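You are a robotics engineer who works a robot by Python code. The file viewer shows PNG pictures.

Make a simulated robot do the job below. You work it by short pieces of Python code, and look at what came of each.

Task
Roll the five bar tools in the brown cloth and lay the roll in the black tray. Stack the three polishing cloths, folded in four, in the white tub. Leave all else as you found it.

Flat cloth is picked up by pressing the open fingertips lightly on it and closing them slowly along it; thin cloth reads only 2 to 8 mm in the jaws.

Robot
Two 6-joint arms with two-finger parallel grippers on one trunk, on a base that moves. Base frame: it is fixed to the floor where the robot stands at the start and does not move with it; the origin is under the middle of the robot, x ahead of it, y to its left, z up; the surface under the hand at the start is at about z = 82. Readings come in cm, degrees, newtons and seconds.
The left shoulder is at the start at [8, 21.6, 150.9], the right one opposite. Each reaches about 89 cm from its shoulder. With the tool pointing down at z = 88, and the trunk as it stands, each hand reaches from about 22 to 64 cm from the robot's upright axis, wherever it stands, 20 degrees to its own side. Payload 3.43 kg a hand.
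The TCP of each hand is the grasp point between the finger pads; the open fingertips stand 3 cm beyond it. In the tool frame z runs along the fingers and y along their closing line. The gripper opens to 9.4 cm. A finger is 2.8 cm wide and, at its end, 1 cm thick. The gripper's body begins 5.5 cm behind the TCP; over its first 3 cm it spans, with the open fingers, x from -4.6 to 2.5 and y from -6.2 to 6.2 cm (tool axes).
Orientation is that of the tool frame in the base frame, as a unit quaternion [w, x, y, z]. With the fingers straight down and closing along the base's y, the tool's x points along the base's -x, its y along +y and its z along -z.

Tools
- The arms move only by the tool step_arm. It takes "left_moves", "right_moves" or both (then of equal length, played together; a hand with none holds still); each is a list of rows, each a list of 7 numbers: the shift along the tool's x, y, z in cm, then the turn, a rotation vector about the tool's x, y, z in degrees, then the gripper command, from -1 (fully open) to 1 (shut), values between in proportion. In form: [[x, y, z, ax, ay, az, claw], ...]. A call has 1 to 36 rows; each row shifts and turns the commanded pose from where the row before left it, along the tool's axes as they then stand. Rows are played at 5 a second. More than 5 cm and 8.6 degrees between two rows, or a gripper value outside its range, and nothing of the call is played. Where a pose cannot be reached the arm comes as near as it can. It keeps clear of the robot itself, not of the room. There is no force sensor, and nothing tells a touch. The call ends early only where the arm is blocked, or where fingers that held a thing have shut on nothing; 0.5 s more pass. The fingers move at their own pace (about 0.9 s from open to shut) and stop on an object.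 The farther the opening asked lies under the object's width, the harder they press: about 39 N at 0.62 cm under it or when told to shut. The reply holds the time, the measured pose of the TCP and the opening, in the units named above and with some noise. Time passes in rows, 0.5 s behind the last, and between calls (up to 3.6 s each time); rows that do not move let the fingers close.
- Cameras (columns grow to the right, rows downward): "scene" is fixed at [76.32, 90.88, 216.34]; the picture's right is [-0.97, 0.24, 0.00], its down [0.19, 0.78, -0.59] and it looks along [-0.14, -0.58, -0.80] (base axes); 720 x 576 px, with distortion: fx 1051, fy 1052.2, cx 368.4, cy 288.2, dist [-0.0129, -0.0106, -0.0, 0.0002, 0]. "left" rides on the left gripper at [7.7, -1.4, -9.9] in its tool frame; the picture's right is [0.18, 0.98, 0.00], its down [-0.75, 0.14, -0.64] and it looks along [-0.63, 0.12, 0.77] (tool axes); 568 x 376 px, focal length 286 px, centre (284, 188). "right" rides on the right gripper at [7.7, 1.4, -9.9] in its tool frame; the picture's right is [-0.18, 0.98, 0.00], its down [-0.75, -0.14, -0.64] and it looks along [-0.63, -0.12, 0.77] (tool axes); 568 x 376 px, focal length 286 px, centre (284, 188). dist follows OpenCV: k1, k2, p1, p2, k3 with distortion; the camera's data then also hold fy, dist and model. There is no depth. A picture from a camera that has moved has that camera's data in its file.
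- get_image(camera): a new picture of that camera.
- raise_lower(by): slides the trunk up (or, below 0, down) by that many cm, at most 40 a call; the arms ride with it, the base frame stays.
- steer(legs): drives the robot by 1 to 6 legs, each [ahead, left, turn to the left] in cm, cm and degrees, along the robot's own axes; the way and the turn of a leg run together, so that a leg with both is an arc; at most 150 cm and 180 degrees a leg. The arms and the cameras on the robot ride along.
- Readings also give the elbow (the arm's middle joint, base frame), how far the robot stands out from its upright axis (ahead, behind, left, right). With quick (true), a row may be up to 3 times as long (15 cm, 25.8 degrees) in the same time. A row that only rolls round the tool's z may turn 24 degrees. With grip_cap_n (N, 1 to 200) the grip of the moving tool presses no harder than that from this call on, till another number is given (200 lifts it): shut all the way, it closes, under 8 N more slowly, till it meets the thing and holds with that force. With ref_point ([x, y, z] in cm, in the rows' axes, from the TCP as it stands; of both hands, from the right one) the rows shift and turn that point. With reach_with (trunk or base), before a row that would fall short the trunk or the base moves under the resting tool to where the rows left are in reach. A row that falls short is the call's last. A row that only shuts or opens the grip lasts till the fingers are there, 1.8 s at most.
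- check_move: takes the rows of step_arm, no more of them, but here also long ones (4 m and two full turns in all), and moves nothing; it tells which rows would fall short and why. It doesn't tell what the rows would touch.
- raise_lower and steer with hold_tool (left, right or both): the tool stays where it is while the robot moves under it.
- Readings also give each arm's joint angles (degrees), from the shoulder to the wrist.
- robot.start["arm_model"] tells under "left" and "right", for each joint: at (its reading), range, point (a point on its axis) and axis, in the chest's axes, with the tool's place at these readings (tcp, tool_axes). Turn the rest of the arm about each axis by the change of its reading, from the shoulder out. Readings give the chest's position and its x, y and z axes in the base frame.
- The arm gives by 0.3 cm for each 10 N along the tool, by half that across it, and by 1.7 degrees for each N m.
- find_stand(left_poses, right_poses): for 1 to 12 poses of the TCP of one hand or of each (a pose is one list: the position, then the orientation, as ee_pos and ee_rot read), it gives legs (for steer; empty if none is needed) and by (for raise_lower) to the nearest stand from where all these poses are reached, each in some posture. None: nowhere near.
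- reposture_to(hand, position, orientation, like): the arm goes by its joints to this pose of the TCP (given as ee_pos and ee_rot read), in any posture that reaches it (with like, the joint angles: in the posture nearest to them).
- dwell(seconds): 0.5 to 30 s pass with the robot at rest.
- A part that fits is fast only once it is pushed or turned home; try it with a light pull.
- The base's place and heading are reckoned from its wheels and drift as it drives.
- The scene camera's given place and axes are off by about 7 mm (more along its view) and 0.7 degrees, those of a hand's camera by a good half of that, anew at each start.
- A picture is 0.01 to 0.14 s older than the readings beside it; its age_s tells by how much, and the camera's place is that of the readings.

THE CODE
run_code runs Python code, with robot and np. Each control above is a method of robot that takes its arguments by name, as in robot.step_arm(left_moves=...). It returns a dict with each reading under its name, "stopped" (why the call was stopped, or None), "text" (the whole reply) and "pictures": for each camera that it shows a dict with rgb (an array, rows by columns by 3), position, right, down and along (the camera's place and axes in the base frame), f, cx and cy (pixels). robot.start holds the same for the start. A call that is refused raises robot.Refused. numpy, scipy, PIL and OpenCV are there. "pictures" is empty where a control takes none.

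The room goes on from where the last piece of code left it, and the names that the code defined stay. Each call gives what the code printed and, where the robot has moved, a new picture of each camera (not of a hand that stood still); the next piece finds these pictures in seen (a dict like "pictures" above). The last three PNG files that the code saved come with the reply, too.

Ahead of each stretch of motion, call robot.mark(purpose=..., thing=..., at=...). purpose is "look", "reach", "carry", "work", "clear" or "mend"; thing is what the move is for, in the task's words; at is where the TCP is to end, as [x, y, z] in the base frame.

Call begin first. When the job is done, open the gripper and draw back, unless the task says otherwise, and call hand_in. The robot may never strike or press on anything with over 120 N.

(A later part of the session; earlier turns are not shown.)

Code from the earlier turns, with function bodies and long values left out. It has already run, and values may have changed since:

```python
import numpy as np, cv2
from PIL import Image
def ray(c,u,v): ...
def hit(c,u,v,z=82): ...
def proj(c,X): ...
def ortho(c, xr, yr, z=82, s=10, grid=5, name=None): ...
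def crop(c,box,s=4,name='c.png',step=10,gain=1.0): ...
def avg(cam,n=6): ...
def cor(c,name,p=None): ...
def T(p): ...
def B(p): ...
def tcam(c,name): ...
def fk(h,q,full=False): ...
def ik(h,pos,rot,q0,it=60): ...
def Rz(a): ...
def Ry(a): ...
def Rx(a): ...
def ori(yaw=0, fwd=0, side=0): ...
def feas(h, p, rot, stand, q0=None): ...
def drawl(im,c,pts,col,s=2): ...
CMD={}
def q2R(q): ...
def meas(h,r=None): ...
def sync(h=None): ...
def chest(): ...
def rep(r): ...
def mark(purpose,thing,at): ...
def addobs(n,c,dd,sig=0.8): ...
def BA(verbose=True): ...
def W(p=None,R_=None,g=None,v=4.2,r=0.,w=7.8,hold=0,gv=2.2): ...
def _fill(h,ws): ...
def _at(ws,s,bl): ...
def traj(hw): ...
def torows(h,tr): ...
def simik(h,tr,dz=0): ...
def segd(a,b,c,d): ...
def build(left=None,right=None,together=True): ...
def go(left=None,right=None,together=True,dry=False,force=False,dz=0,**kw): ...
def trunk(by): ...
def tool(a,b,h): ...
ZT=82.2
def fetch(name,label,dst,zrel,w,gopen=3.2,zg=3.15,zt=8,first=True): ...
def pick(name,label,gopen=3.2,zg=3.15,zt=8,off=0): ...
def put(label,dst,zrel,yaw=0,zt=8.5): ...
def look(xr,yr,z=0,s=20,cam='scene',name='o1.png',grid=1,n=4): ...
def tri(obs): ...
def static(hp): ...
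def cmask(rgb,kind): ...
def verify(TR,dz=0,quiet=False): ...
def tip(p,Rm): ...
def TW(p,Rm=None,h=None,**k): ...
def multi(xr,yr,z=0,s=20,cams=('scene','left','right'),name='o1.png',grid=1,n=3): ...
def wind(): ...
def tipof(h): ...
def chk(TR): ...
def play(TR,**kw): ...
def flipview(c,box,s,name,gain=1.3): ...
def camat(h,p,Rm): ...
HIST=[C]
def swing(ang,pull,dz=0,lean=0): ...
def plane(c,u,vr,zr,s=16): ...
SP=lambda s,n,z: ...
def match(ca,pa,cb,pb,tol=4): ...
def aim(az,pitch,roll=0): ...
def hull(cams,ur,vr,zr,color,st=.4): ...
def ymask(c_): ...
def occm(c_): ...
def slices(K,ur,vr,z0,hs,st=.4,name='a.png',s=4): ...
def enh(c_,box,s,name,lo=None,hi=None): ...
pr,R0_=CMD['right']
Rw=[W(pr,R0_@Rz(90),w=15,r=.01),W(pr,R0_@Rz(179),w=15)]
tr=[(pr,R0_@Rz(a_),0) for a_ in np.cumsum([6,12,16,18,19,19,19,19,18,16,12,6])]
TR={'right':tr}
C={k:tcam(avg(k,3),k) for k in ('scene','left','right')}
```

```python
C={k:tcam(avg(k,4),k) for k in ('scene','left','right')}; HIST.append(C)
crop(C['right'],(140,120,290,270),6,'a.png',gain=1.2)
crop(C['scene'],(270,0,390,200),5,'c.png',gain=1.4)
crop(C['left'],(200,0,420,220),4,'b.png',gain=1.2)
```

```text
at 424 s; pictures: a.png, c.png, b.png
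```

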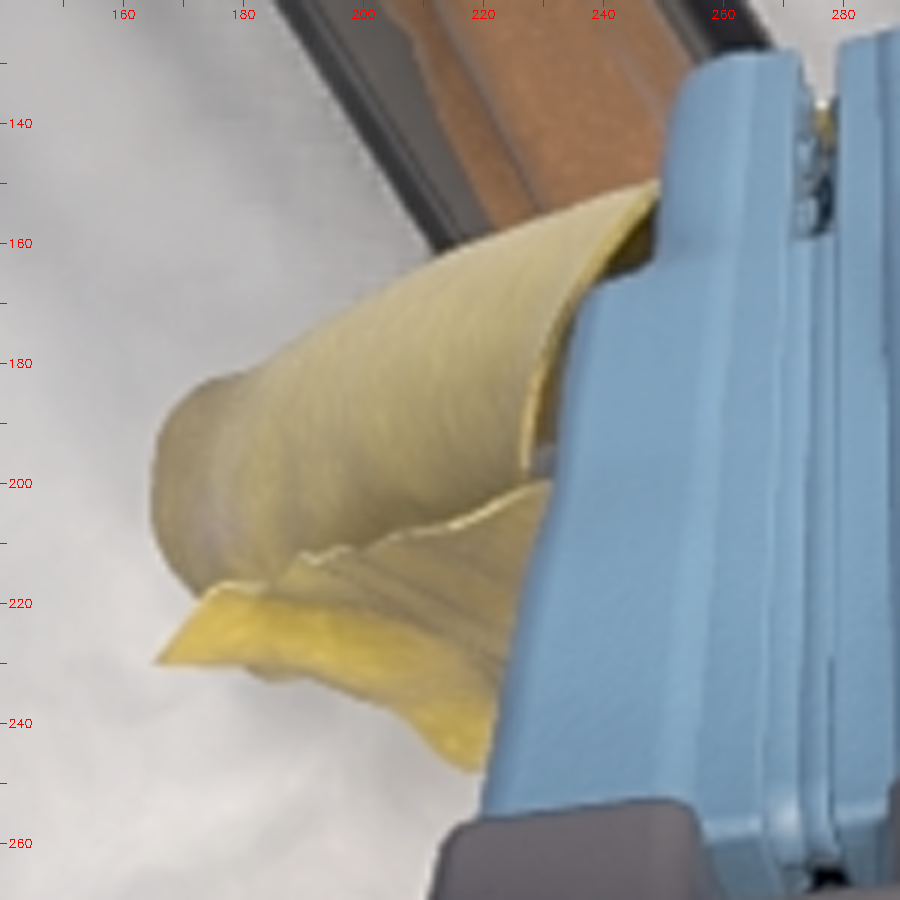

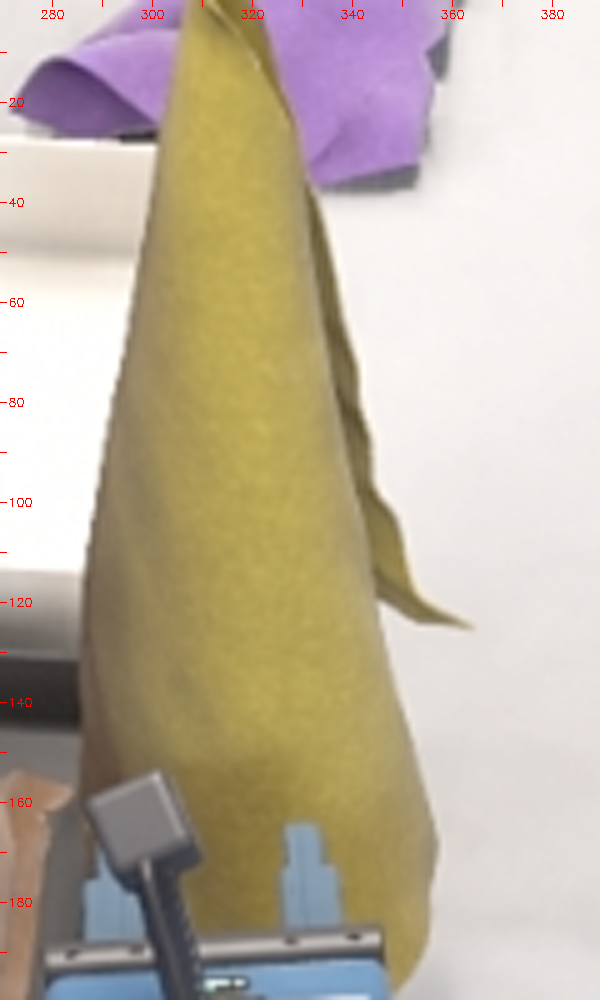

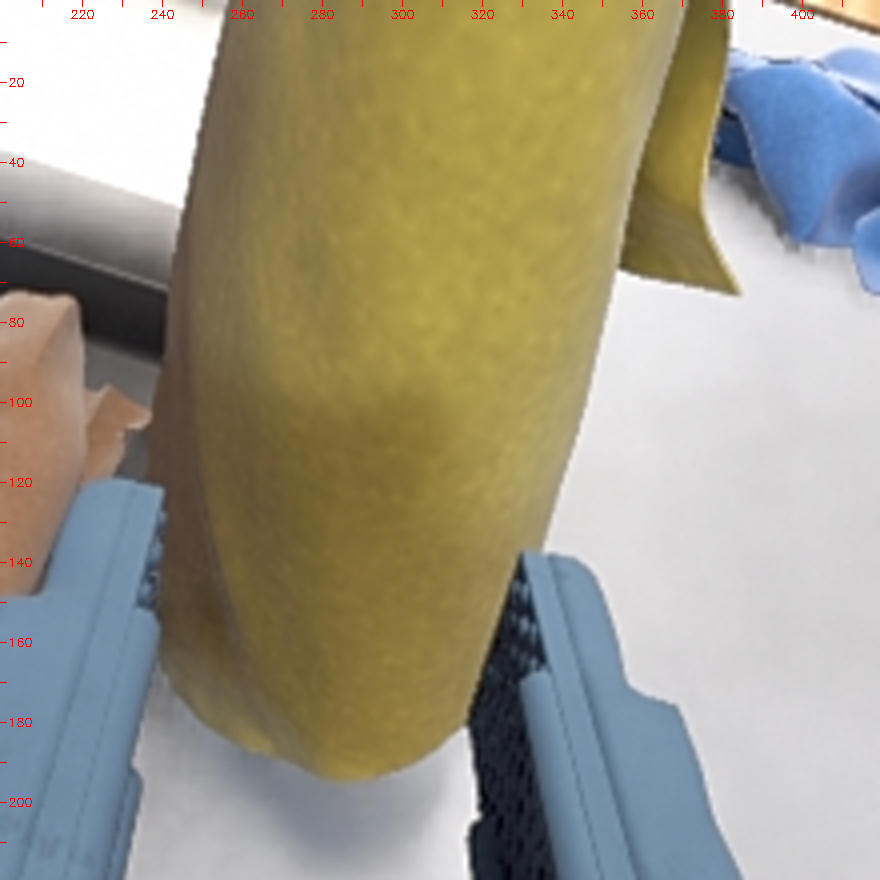

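```python
C={k:tcam(avg(k,3),k) for k in ('scene','left','right')}; HIST.append(C)
a=crop(C['right'],(140,160,260,270),4,'x.png',gain=1.2); b=crop(C['scene'],(300,60,420,170),4,'x.png',gain=1.4); c_=crop(C['left'],(310,0,430,110),4,'x.png',gain=1.2)
Image.fromarray(np.concatenate([a,b,c_],1)).save('a.png')
print(tri([(C['left'],(384,73)),(C['right'],(165,230)),(C['scene'],(364,125))]))
```

```text
(array([ 54.87,  -8.22, 101.  ]), [[1.4, 1.1], [2.0, -1.1], [0.7, -0.3]])
at 424 s; pictures: x.png, a.png
```

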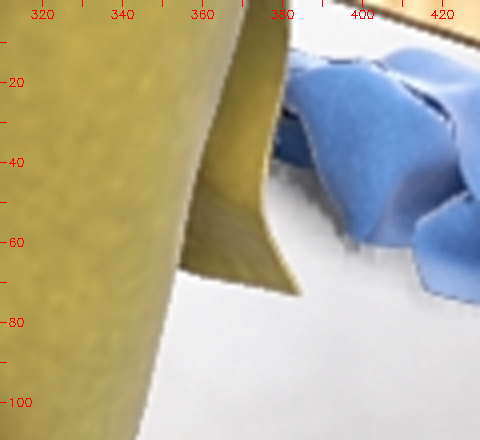

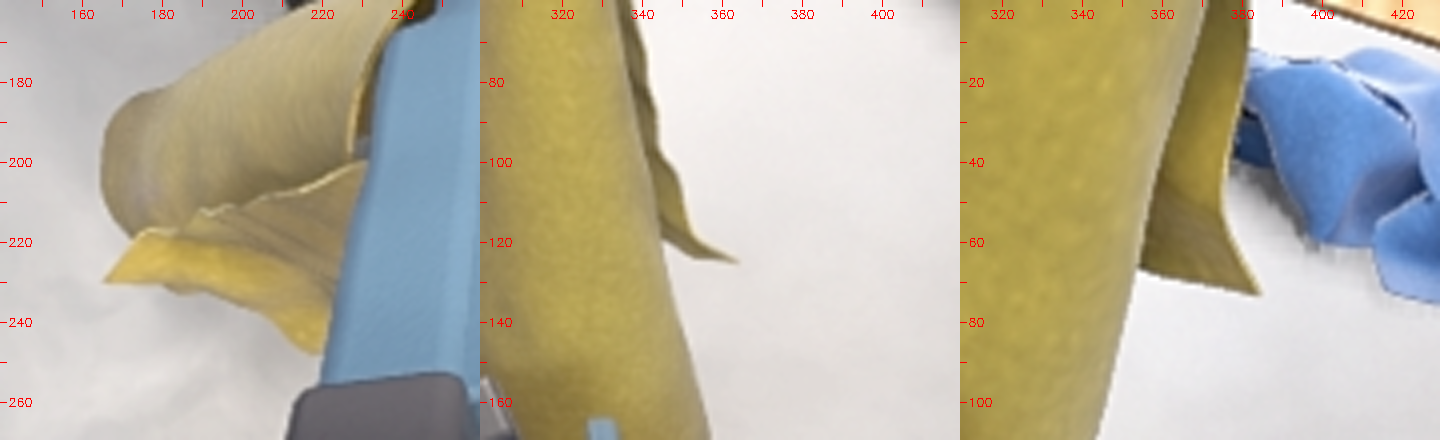

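```python
pc=tri([(C['left'],(384,73)),(C['right'],(165,230)),(C['scene'],(364,125))])[0]
print(tri([(C['left'],(374.5,52)),(C['right'],(175,217.5))]))
for h in(17,18.5,20): print(h,hit(C['right'],195,234,ZT+h).round(1),proj(C['left'],hit(C['right'],195,234,ZT+h)).round(0),hit(C['right'],219,248,ZT+h).round(1))
Rg=aim(-48,18,180); print(Rg.round(2))
mark('reach','yellow polishing cloth',pc)
TR=go(left=[TW((53.5,1.5,ZT+21),aim(-60,19,180),r=3,v=3.5),TW(pc+[0,0,.7]-3.0*Rg[:,2],Rg,g=3.8,v=3)],dry=True); play(TR)
C={k:tcam(avg(k,3),k) for k in ('scene','left','right')}; HIST.append(C)
crop(C['left'],(190,0,400,220),4,'b.png',gain=1.2); crop(C['right'],(60,120,260,280),5,'a.png',gain=1.2)
print(proj(C['right'],pc),proj(C['left'],pc))
```

```text
(array([ 56.49,  -7.73, 102.82]), [[2.3, 1.0], [1.8, -0.6]])
17 [ 57.3 -10.5  99.2] [354.  68.] [ 58.9 -13.7  99.2]
18.5 [ 57.3 -10.5 100.7] [361.  54.] [ 58.8 -13.6 100.7]
20 [ 57.2 -10.5 102.2] [368.  39.] [ 58.6 -13.5 102.2]
[[ 0.21 -0.74  0.64]
 [-0.23 -0.67 -0.71]
 [ 0.95  0.   -0.31]]
left rows 7 ik miss 0.01cm 0.0deg @5 max dq 13 j6 min -89 j4 min 89 elbow zmin 114 body low 18.7 qend [-22, -23, 0, 108, 59, -28, 116]
arm-arm clearance 17.2 @6
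t=426.0 stopped=None chest=150.9
 left [ 51.18  -3.97 103.53] z[ 0.64 -0.7  -0.31] gap 3.90 err [ 0.12  0.01 -0.02] 0.3deg q[-22, -22, 0, 108, 59, -28, 116]
 right [ 60.17 -10.98 126.97] z[ 0.6   0.53 -0.59] gap 0.16 err [-0.02  0.13 -0.01] 0.3deg q[-6, 7, 0, 138, 29, -96, 126]
[167.   228.87] [281.57 134.62]
at 426 s; pictures: scene, left, b.png, a.png
```

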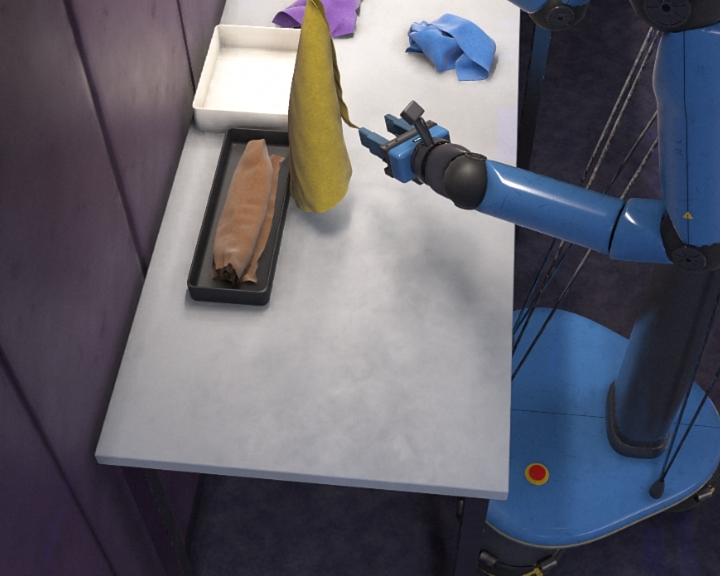

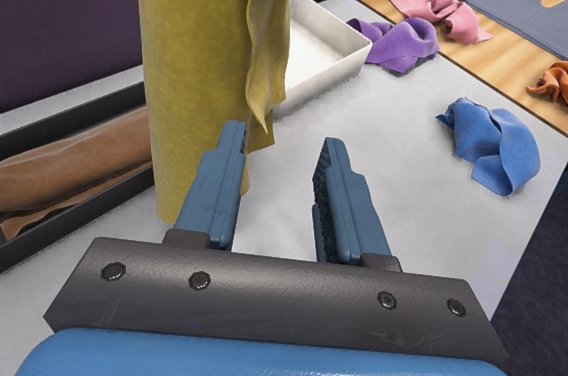

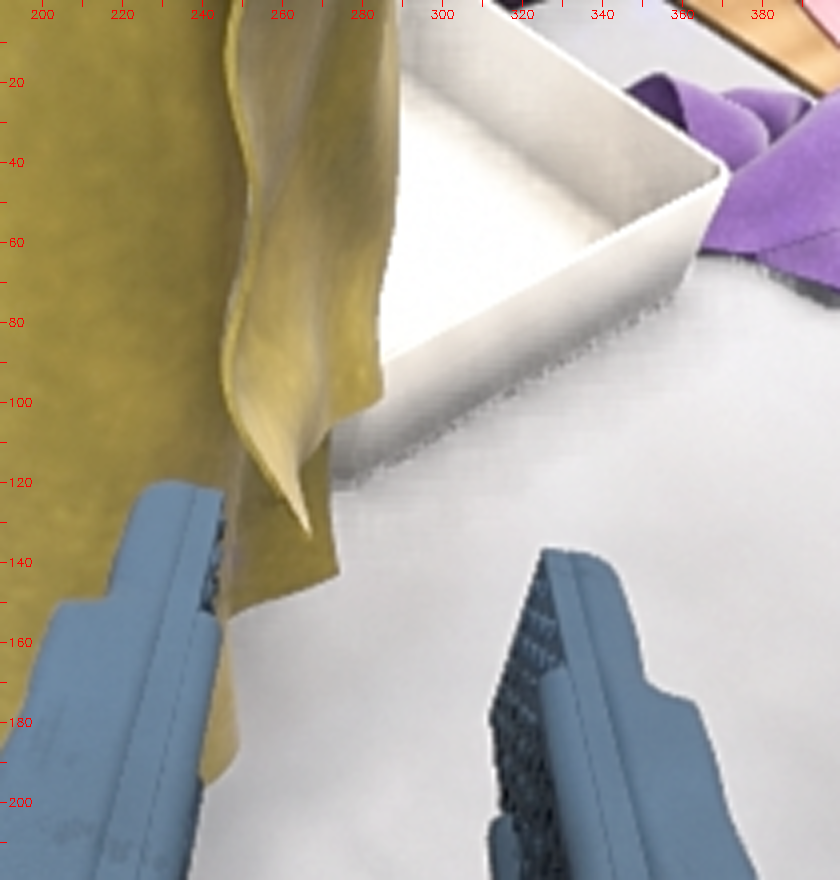

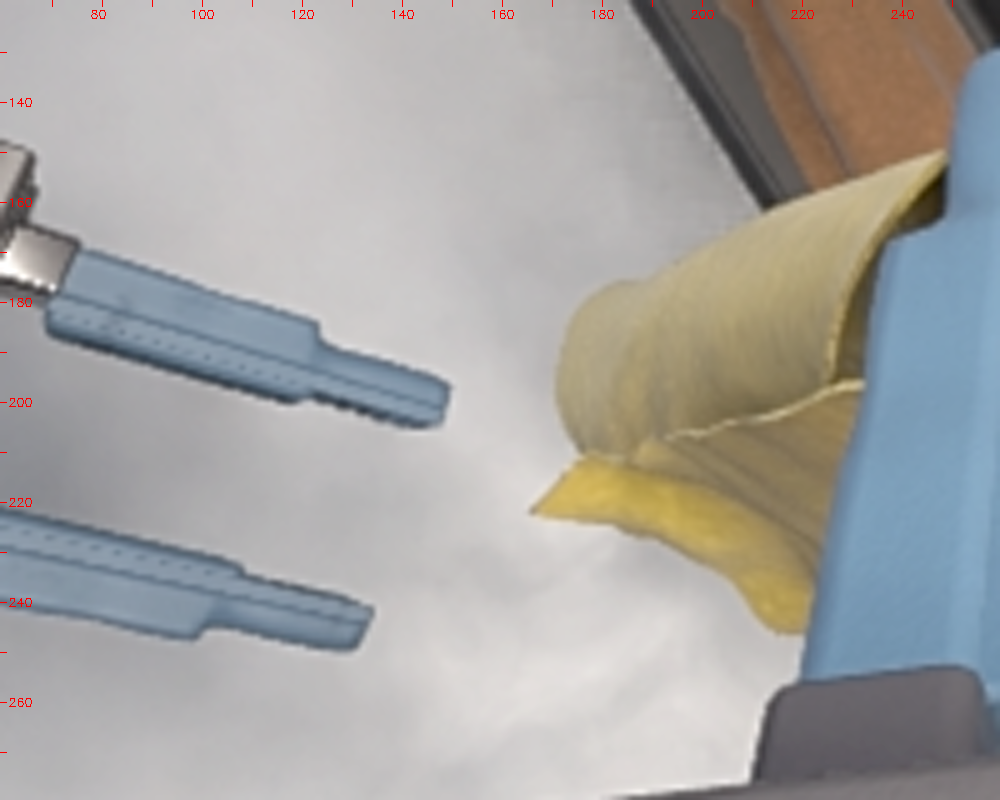

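```python
pc,res=tri([(C['left'],(267,133)),(C['right'],(165.5,222))]); print(pc-[0,0,ZT],res)
dz=Rg[:,2]
tgt=pc+2.3*dz+1.1*Rg[:,0]-.3*Rg[:,1]; print(tgt-[0,0,ZT])
r=go(left=[TW(tgt-2*dz,Rg,v=1.8,r=.8),TW(tgt,Rg,v=1.5),W(g=0,gv=9,hold=1)])
```

```text
[55.23 -7.38 19.13] [[1.7, 0.5], [0.4, -0.9]]
[57.15 -9.06 19.46]
t=428.9 stopped=None chest=150.8
 left [ 55.44  -6.94 102.62] z[ 0.64 -0.7  -0.31] gap 0.18 err [0.2  0.   0.03] 0.3deg q[-25, -14, 0, 100, 56, -26, 119]
 right [ 60.16 -10.98 126.97] z[ 0.6   0.53 -0.59] gap 0.16 err [-0.03  0.12 -0.01] 0.2deg q[-6, 7, 0, 138, 29, -96, 126]
at 429 s; pictures: scene, left
```

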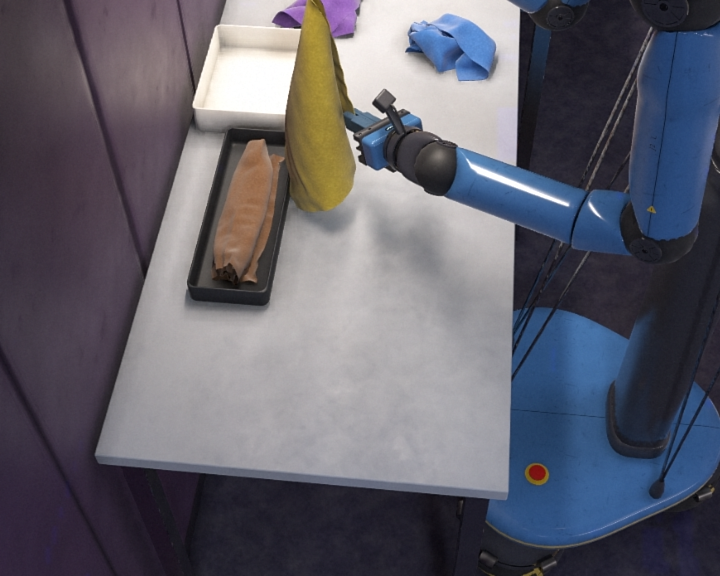

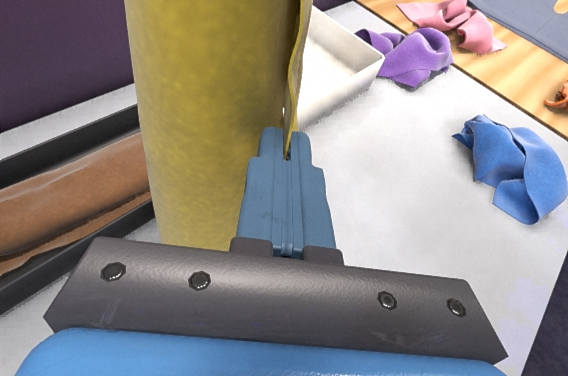

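```python
mark('work','yellow polishing cloth',(60,13,ZT+40))
Lw=[TW((53.5,-1,ZT+23),aim(-55,22,180),r=4,v=3.2),TW((58,9,ZT+31),ori(88,30,-48),r=4,v=3.5),TW((61,12.5,ZT+38),ori(88,34,-30),v=3.2)]
Rw=[TW((62,-9.8,ZT+41.5),ori(-112,39,33),r=4,v=3.2),TW((61.5,-10,ZT+39.5),ori(-140,41,20),r=4,v=3.5),TW((61,-10,ZT+38),ori(-160,42,8),v=3.2)]
TR=go(left=Lw,right=Rw,dry=True); chk(TR)
print([round(float(np.linalg.norm((a[0]+3*a[1][:,2])-(b[0]+3*b[1][:,2]))),1) for a,b in zip(TR['left'],TR['right'])])
```

```text
left rows 11 ik miss 0.00cm 0.0deg @4 max dq 10 j6 min -103 j4 min 103 elbow zmin 114 body low 18.4 qend [8, 4, 0, 136, 30, -103, 107]
right rows 11 ik miss 1.16cm 8.0deg @10 max dq 6 j6 min -100 j4 min 137 elbow zmin 115 body low 40.6 qend [-21, 5, 0, 137, -6, -100, 172]
arm-arm clearance 14.5 @10
right hand would fall short: row 10, 11 (row 10: joint 6 at its end (1 is at the shoulder); short by 0.7 cm and 6.0 degrees; no clear posture reaches the last pose from here; it does with the base 0.0 cm ahead and 10.0 to the left; it does with the tool turned by [-9.0, -10.0, -6.0] degrees about the base axes; with reach_with the robot looks for a place from which the rows are in reach)
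[23.4, 22.6, 22.0, 21.4, 20.6, 20.2, 20.4, 20.8, 21.2, 21.9, 22.5]
at 430 s; pictures: scene
```

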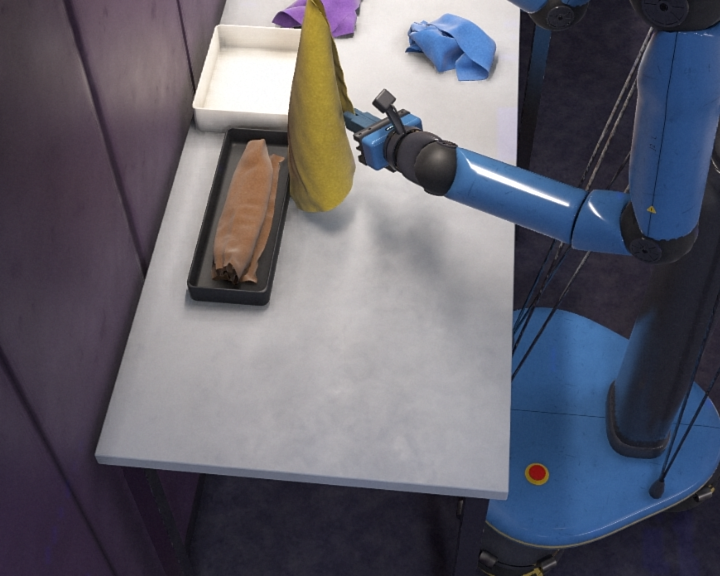

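```python
Lw=[TW((53.5,-2,ZT+23),aim(-55,22,180),r=4,v=3.2),TW((58,6.5,ZT+31),ori(88,30,-48),r=4,v=3.5),TW((61,9.5,ZT+38),ori(88,36,-30),v=3.2)]
Rw=[TW((62,-10.8,ZT+41.5),ori(-108,39,33),r=4,v=3.2),TW((61.5,-12.5,ZT+39.5),ori(-128,41,20),r=4,v=3.5),TW((61,-13,ZT+38),ori(-146,42,10),v=3.2)]
TR=go(left=Lw,right=Rw,dry=True); play(TR)
C={k:tcam(avg(k,3),k) for k in ('scene','left','right')}; HIST.append(C)
```

```text
left rows 10 ik miss 0.00cm 0.0deg @4 max dq 10 j6 min -99 j4 min 104 elbow zmin 114 body low 18.5 qend [1, 2, 0, 137, 25, -99, 110]
right rows 10 ik miss 0.01cm 0.0deg @0 max dq 5 j6 min -99 j4 min 138 elbow zmin 115 body low 39.9 qend [-18, 3, 0, 139, -5, -99, 165]
arm-arm clearance 15.1 @0
t=432.2 stopped=None chest=150.8
 left [ 59.37  10.61 122.43] z[ 0.59 -0.4  -0.7 ] gap 0.18 err [ 0.13 -0.1   0.13] 0.2deg q[1, 3, 0, 138, 24, -99, 110]
 right [ 59.   -13.09 122.41] z[ 0.67  0.14 -0.73] gap 0.16 err [0.01 0.3  0.01] 0.5deg q[-18, 3, 0, 139, -4, -99, 165]
at 435 s; pictures: scene, right, left
```

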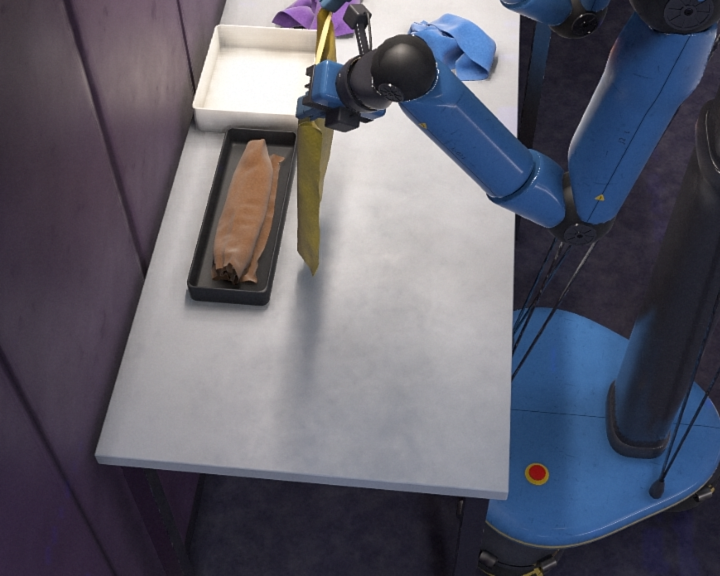

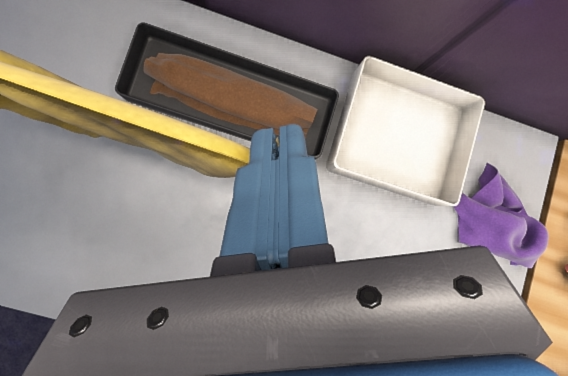

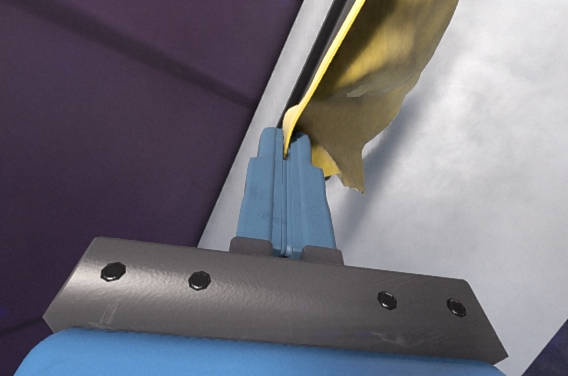

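```python
C={k:tcam(avg(k,4),k) for k in ('scene','left','right')}; HIST.append(C); RT1=C['right']
crop(C['scene'],(285,0,365,290),4,'a.png',gain=1.4)
crop(C['left'],(270,0,480,210),4,'b.png',gain=1.2)
ortho(RT1,(55,92),(-75,-15),z=ZT+7,s=16,grid=2,name='c.png')
print(tri([(C['left'],(363,193)),(C['scene'],(313,276))]))
```

```text
(array([60.99, 12.69, 88.41]), [[-0.1, -0.1], [0.1, 0.0]])
at 436 s; pictures: a.png, b.png, c.png
```

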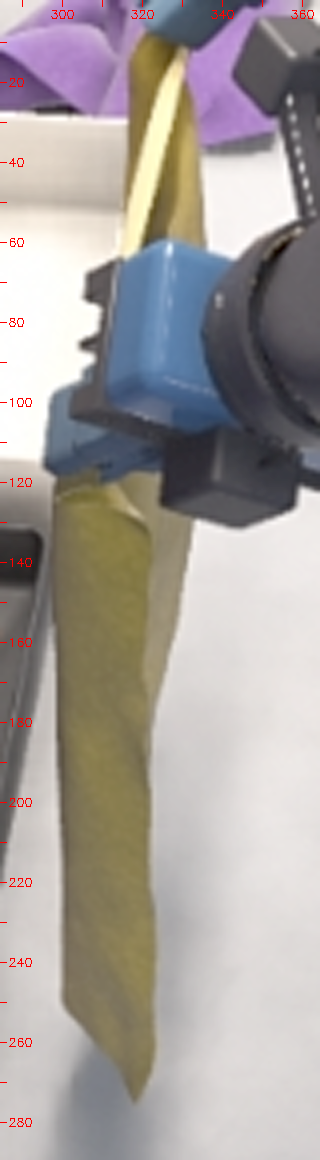

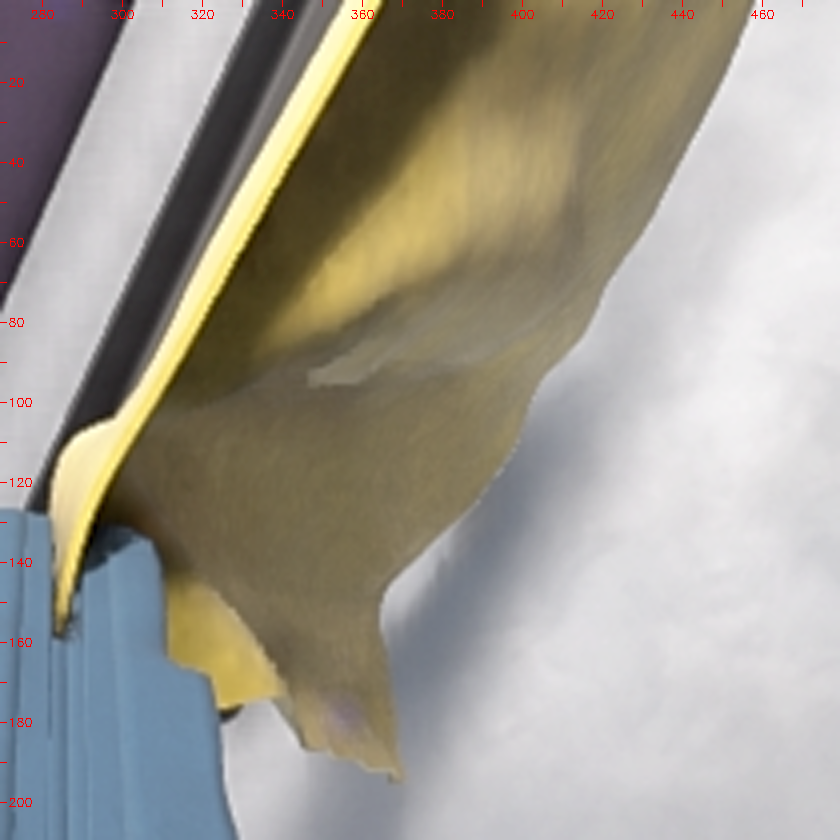

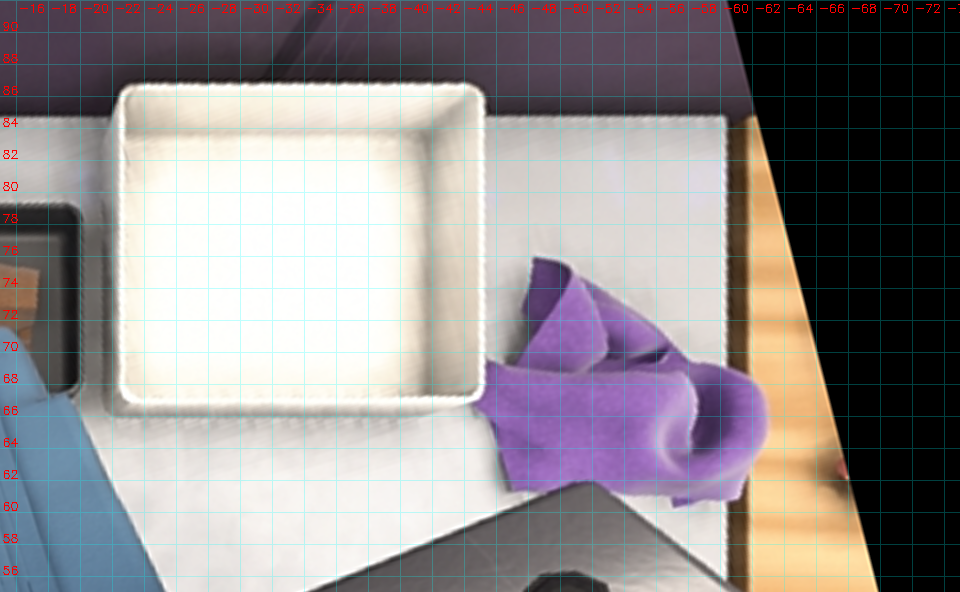

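```python
vc=-12.; hw=11.0
PATH=[(64.5,-8,35,36,4,3.5),(57.5,vc,29.3,30,5,3.2),(49,vc,21,22,5,3.2),(41,vc,11.8,10,2.5,3),(51,vc,8,2,4,2.8),(58,vc,4.2,-8,0,2.2)]
SL=[-28,-25,-22,-20,-18,-15]; YR=[-152,-158,-160,-160,-162,-163]
Lw=[TW((u,v+hw,ZT+h),ori(88,f,s_),r=r_,v=v_) for (u,v,h,f,r_,v_),s_ in zip(PATH,SL)]
Rw=[TW((u,v-hw,ZT+h),ori(y_,f,6),r=r_,v=v_) for (u,v,h,f,r_,v_),y_ in zip(PATH,YR)]
TR=go(left=Lw,right=Rw,dry=True); chk(TR)
w,Q,PT=simik('right',TR['right']); print(Q[:,6].round())
print([round(float(np.linalg.norm((a[0]+3*a[1][:,2])-(b[0]+3*b[1][:,2]))),1) for a,b in zip(TR['left'],TR['right'])])
```

```text
left rows 21 ik miss 0.00cm 0.0deg @19 max dq 9 j6 min -97 j4 min 65 elbow zmin 114 body low 10.3 qend [-17, 16, 0, 65, 17, -85, 103]
right rows 21 ik miss 0.00cm 0.0deg @19 max dq 8 j6 min -101 j4 min 72 elbow zmin 114 body low 11.4 qend [1, 13, 0, 72, 6, -93, 161]
arm-arm clearance 10.8 @20
every row is in reach
[164. 162. 161. 161. 161. 161. 161. 161. 161. 160. 160. 159. 159. 159. 160. 161. 161. 161. 161. 161. 161.]
[22.4, 22.2, 22.0, 22.0, 22.0, 22.0, 22.0, 22.0, 22.0, 22.0, 22.0, 22.0, 22.0, 22.0, 22.0, 22.0, 22.0, 22.0, 22.0, 22.0, 22.0]
at 436 s; pictures: scene
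```

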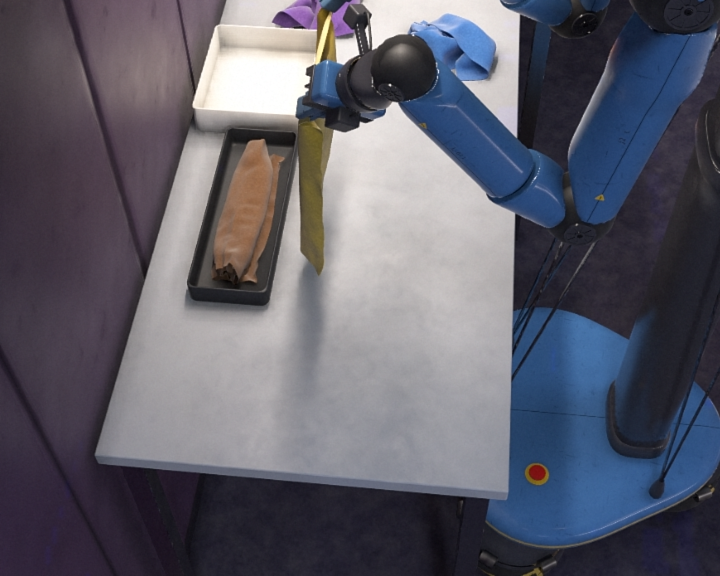

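```python
PATH=[(64.5,vc,35.5,36,2.5,3.2),(57.5,vc,29.3,30,5,3.0),(49,vc,21,22,5,3.2),(41,vc,11.8,10,0,3)]
Lw=[TW((u,v+hw,ZT+h),ori(88,f,s_),r=r_,v=v_) for (u,v,h,f,r_,v_),s_ in zip(PATH,SL)]
Rw=[TW((u,v-hw,ZT+h),ori(y_,f,6),r=r_,v=v_) for (u,v,h,f,r_,v_),y_ in zip(PATH,YR)]
mark('work','yellow polishing cloth',(41,vc,ZT+14.8))
go(left=Lw,right=Rw)
C=multi((36,70),(-32,8),z=.2,s=15,cams=('scene','left','right'),grid=5); HIST.append(C)
```

```text
t=439.4 stopped=None chest=150.8
 left [40.62  0.04 96.76] z[ 0.18 -0.33 -0.93] gap 0.18 err [ 0.14  0.03 -0.02] 0.4deg q[-32, -22, 0, 119, 11, -77, 122]
 right [ 40.4  -23.31  96.96] z[ 0.18  0.1  -0.98] gap 0.16 err [-0.08 -0.    0.02] 0.4deg q[2, -28, 0, 124, 6, -87, 158]
at 440 s; pictures: scene, right, left, o1.png
```

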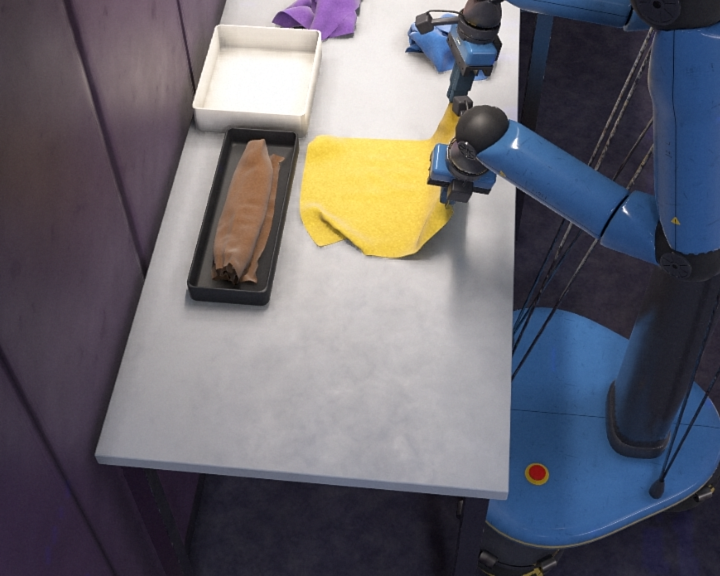

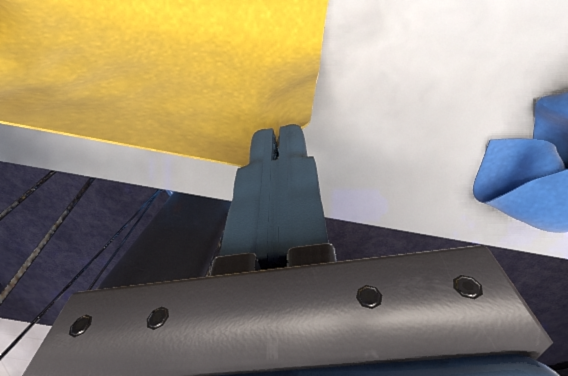

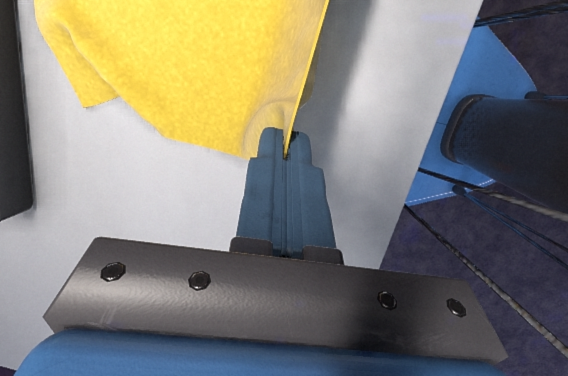

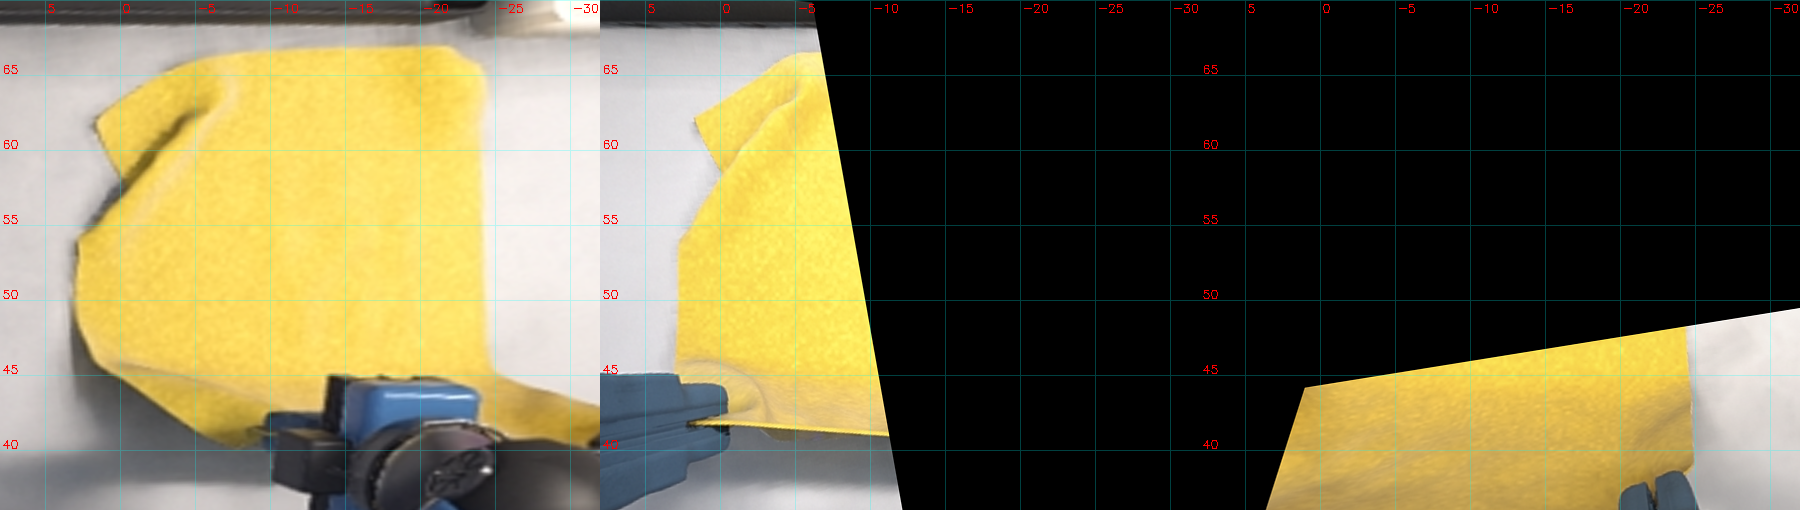

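```python
PATH=[(52,vc,23,24,4,3.6),(60,vc,29.5,31,1,3.2),(48,vc,27,32,5,3.4),(37,vc,11.5,8,0,3.2)]
SL=[-22,-25,-28,-22]; YR=[-160,-160,-160,-160]
Lw=[TW((u,v+hw,ZT+h),ori(88,f,s_),r=r_,v=v_) for (u,v,h,f,r_,v_),s_ in zip(PATH,SL)]
Rw=[TW((u,v-hw,ZT+h),ori(y_,f,6),r=r_,v=v_) for (u,v,h,f,r_,v_),y_ in zip(PATH,YR)]
TR=go(left=Lw,right=Rw,dry=True); chk(TR)
crop(C['scene'],(290,125,450,270),6,'a.png')
```

```text
left rows 18 ik miss 0.00cm 0.0deg @10 max dq 6 j6 min -87 j4 min 120 elbow zmin 114 body low 16.7 qend [-35, -27, 0, 121, 13, -74, 124]
right rows 18 ik miss 0.00cm 0.0deg @9 max dq 6 j6 min -98 j4 min 126 elbow zmin 114 body low 18.8 qend [3, -33, 0, 127, 6, -86, 157]
arm-arm clearance 12.2 @0
every row is in reach
at 440 s; pictures: scene, a.png
```

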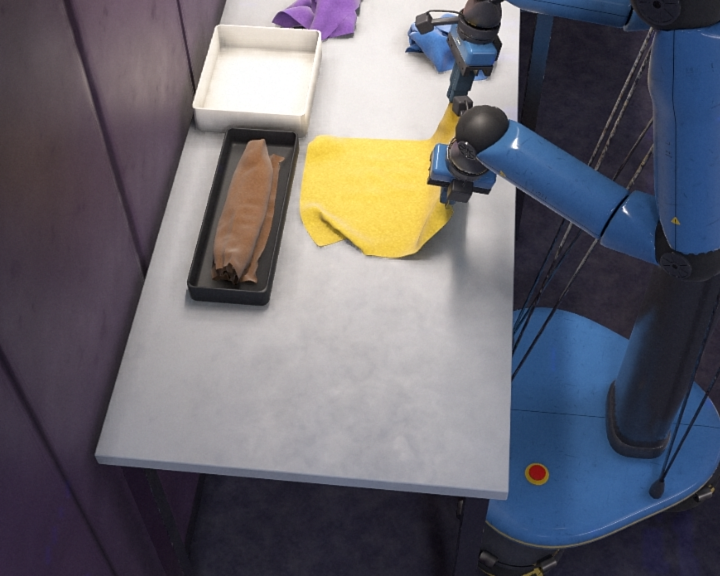

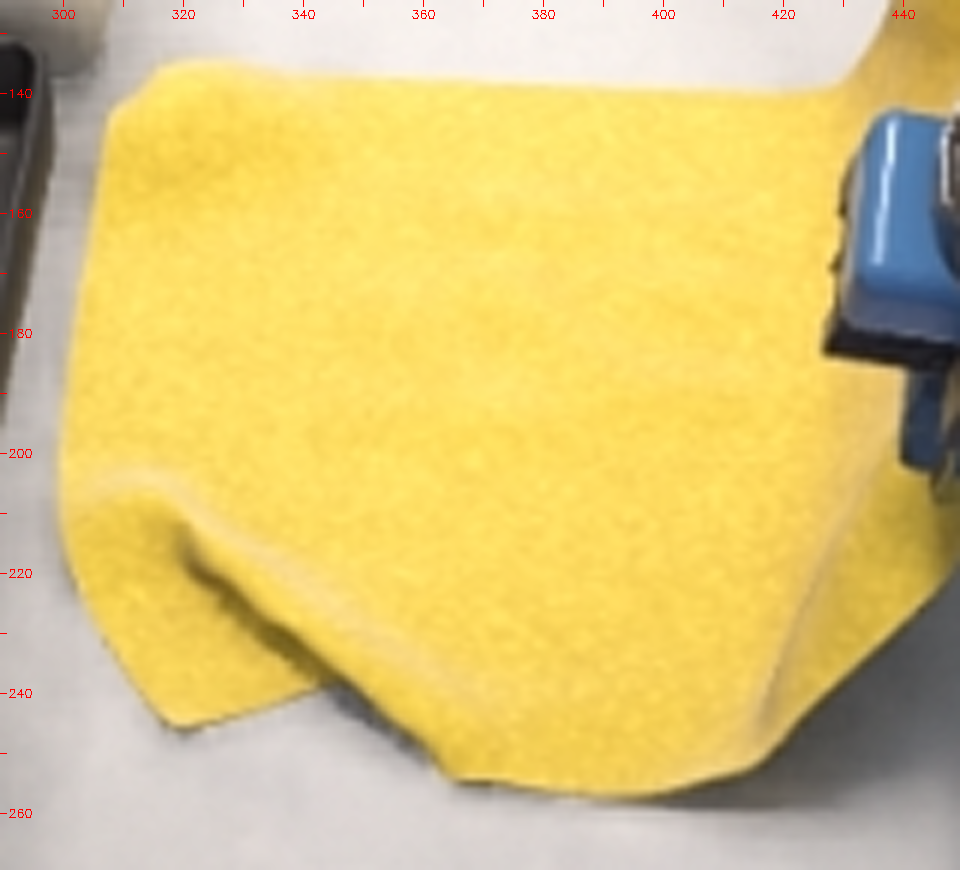

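```python
PATH=[(54,vc,29,31,1.5,3.4),(46.5,vc,23,24,5,3.2),(37,vc,11.5,8,0,3.2)]
SL=[-26,-25,-22]; YR=[-160,-160,-160]
Lw=[TW((u,v+hw+.15,ZT+h),ori(88,f,s_),r=r_,v=v_) for (u,v,h,f,r_,v_),s_ in zip(PATH,SL)]
Rw=[TW((u,v-hw,ZT+h),ori(y_,f,6),r=r_,v=v_) for (u,v,h,f,r_,v_),y_ in zip(PATH,YR)]
mark('mend','yellow polishing cloth',(37,vc,ZT+14.5))
go(left=Lw,right=Rw)
C=multi((32,70),(-32,8),z=.2,s=15,cams=('scene','left'),grid=5); HIST.append(C)
```

```text
t=442.9 stopped=None chest=150.8
 left [36.7   0.25 96.47] z[ 0.14 -0.37 -0.92] gap 0.18 err [ 0.12 -0.01  0.02] 0.3deg q[-35, -27, 0, 121, 13, -74, 124]
 right [ 36.48 -23.27  96.68] z[ 0.14  0.1  -0.98] gap 0.16 err [-0.11  0.04  0.03] 0.2deg q[2, -33, 0, 127, 6, -86, 157]
at 443 s; pictures: scene, right, left, o1.png
```

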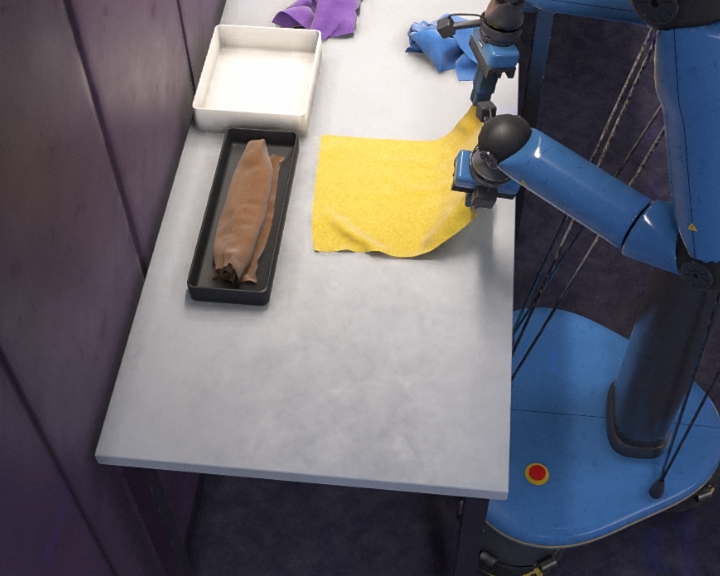

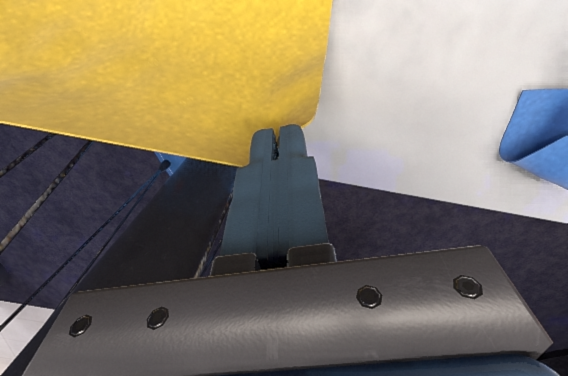

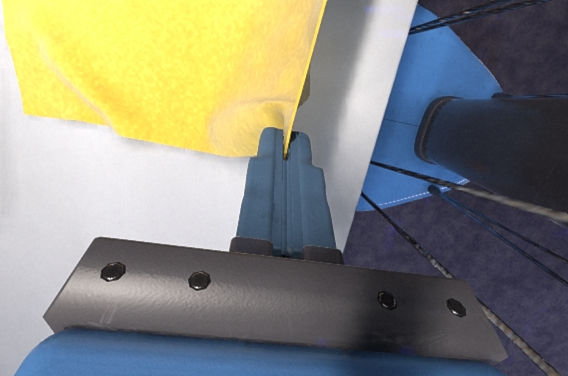

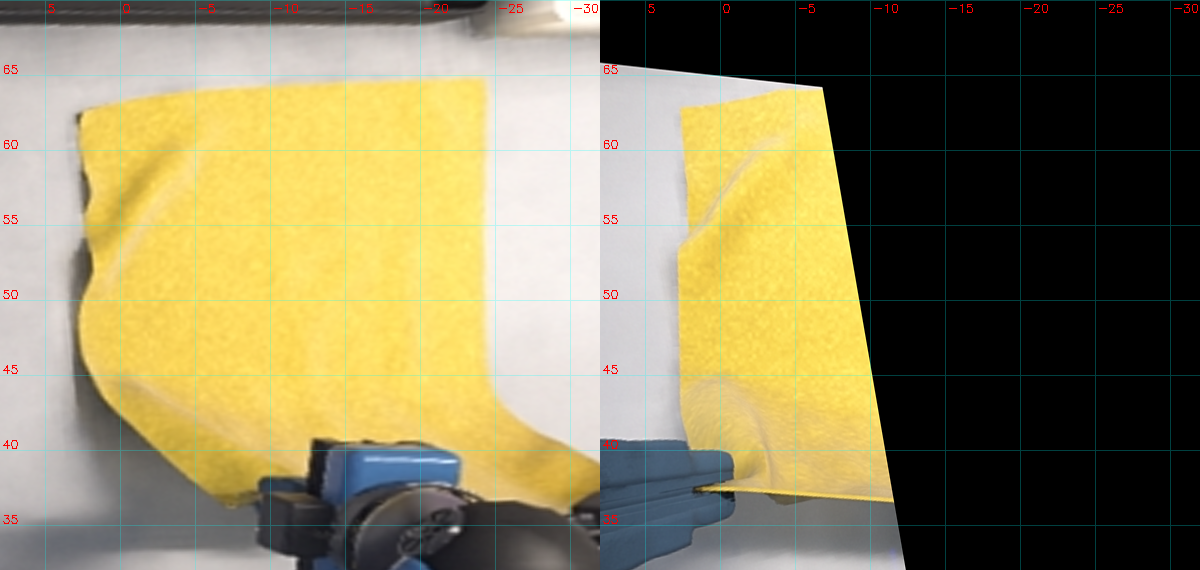

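```python
Lw=[TW((46,-.85,ZT+10),ori(88,2,-20),r=4,v=3.2),TW((57,-.85,ZT+5),ori(88,-8,-18),r=3,v=2.8),TW((61,-.85,ZT+1.8),ori(88,-14,-16),v=1.8)]
Rw=[TW((46.5,-22.9,ZT+10),ori(-162,2,6),r=4,v=3.2),TW((58.3,-22.9,ZT+5),ori(-164,-6,6),r=3,v=2.8),TW((62.6,-22.8,ZT+1.8),ori(-166,-10,6),v=1.8)]
mark('work','yellow polishing cloth',(62,-12,ZT+4.7))
TR=go(left=Lw,right=Rw,dry=True); play(TR)
C=multi((40,70),(-32,8),z=.4,s=15,cams=('scene','left','right'),grid=5); HIST.append(C)
```

```text
left rows 12 ik miss 0.01cm 0.0deg @10 max dq 12 j6 min -88 j4 min 35 elbow zmin 114 body low 7.0 qend [-15, 31, 0, 35, 19, -77, 95]
right rows 12 ik miss 0.00cm 0.0deg @10 max dq 9 j6 min -96 j4 min 48 elbow zmin 114 body low 8.9 qend [0, 25, 0, 48, 6, -83, 164]
arm-arm clearance 10.7 @11
t=445.9 stopped=None chest=150.8
 left [61.95  0.02 86.83] z[-0.24 -0.27 -0.93] gap 0.18 err [0.23 0.07 0.03] 0.4deg q[-15, 31, 0, 36, 19, -77, 95]
 right [ 63.14 -23.17  86.96] z[-0.17  0.1  -0.98] gap 0.16 err [ 0.02 -0.07  0.02] 0.2deg q[0, 25, 0, 48, 6, -84, 164]
at 446 s; pictures: scene, right, left, o1.png
```

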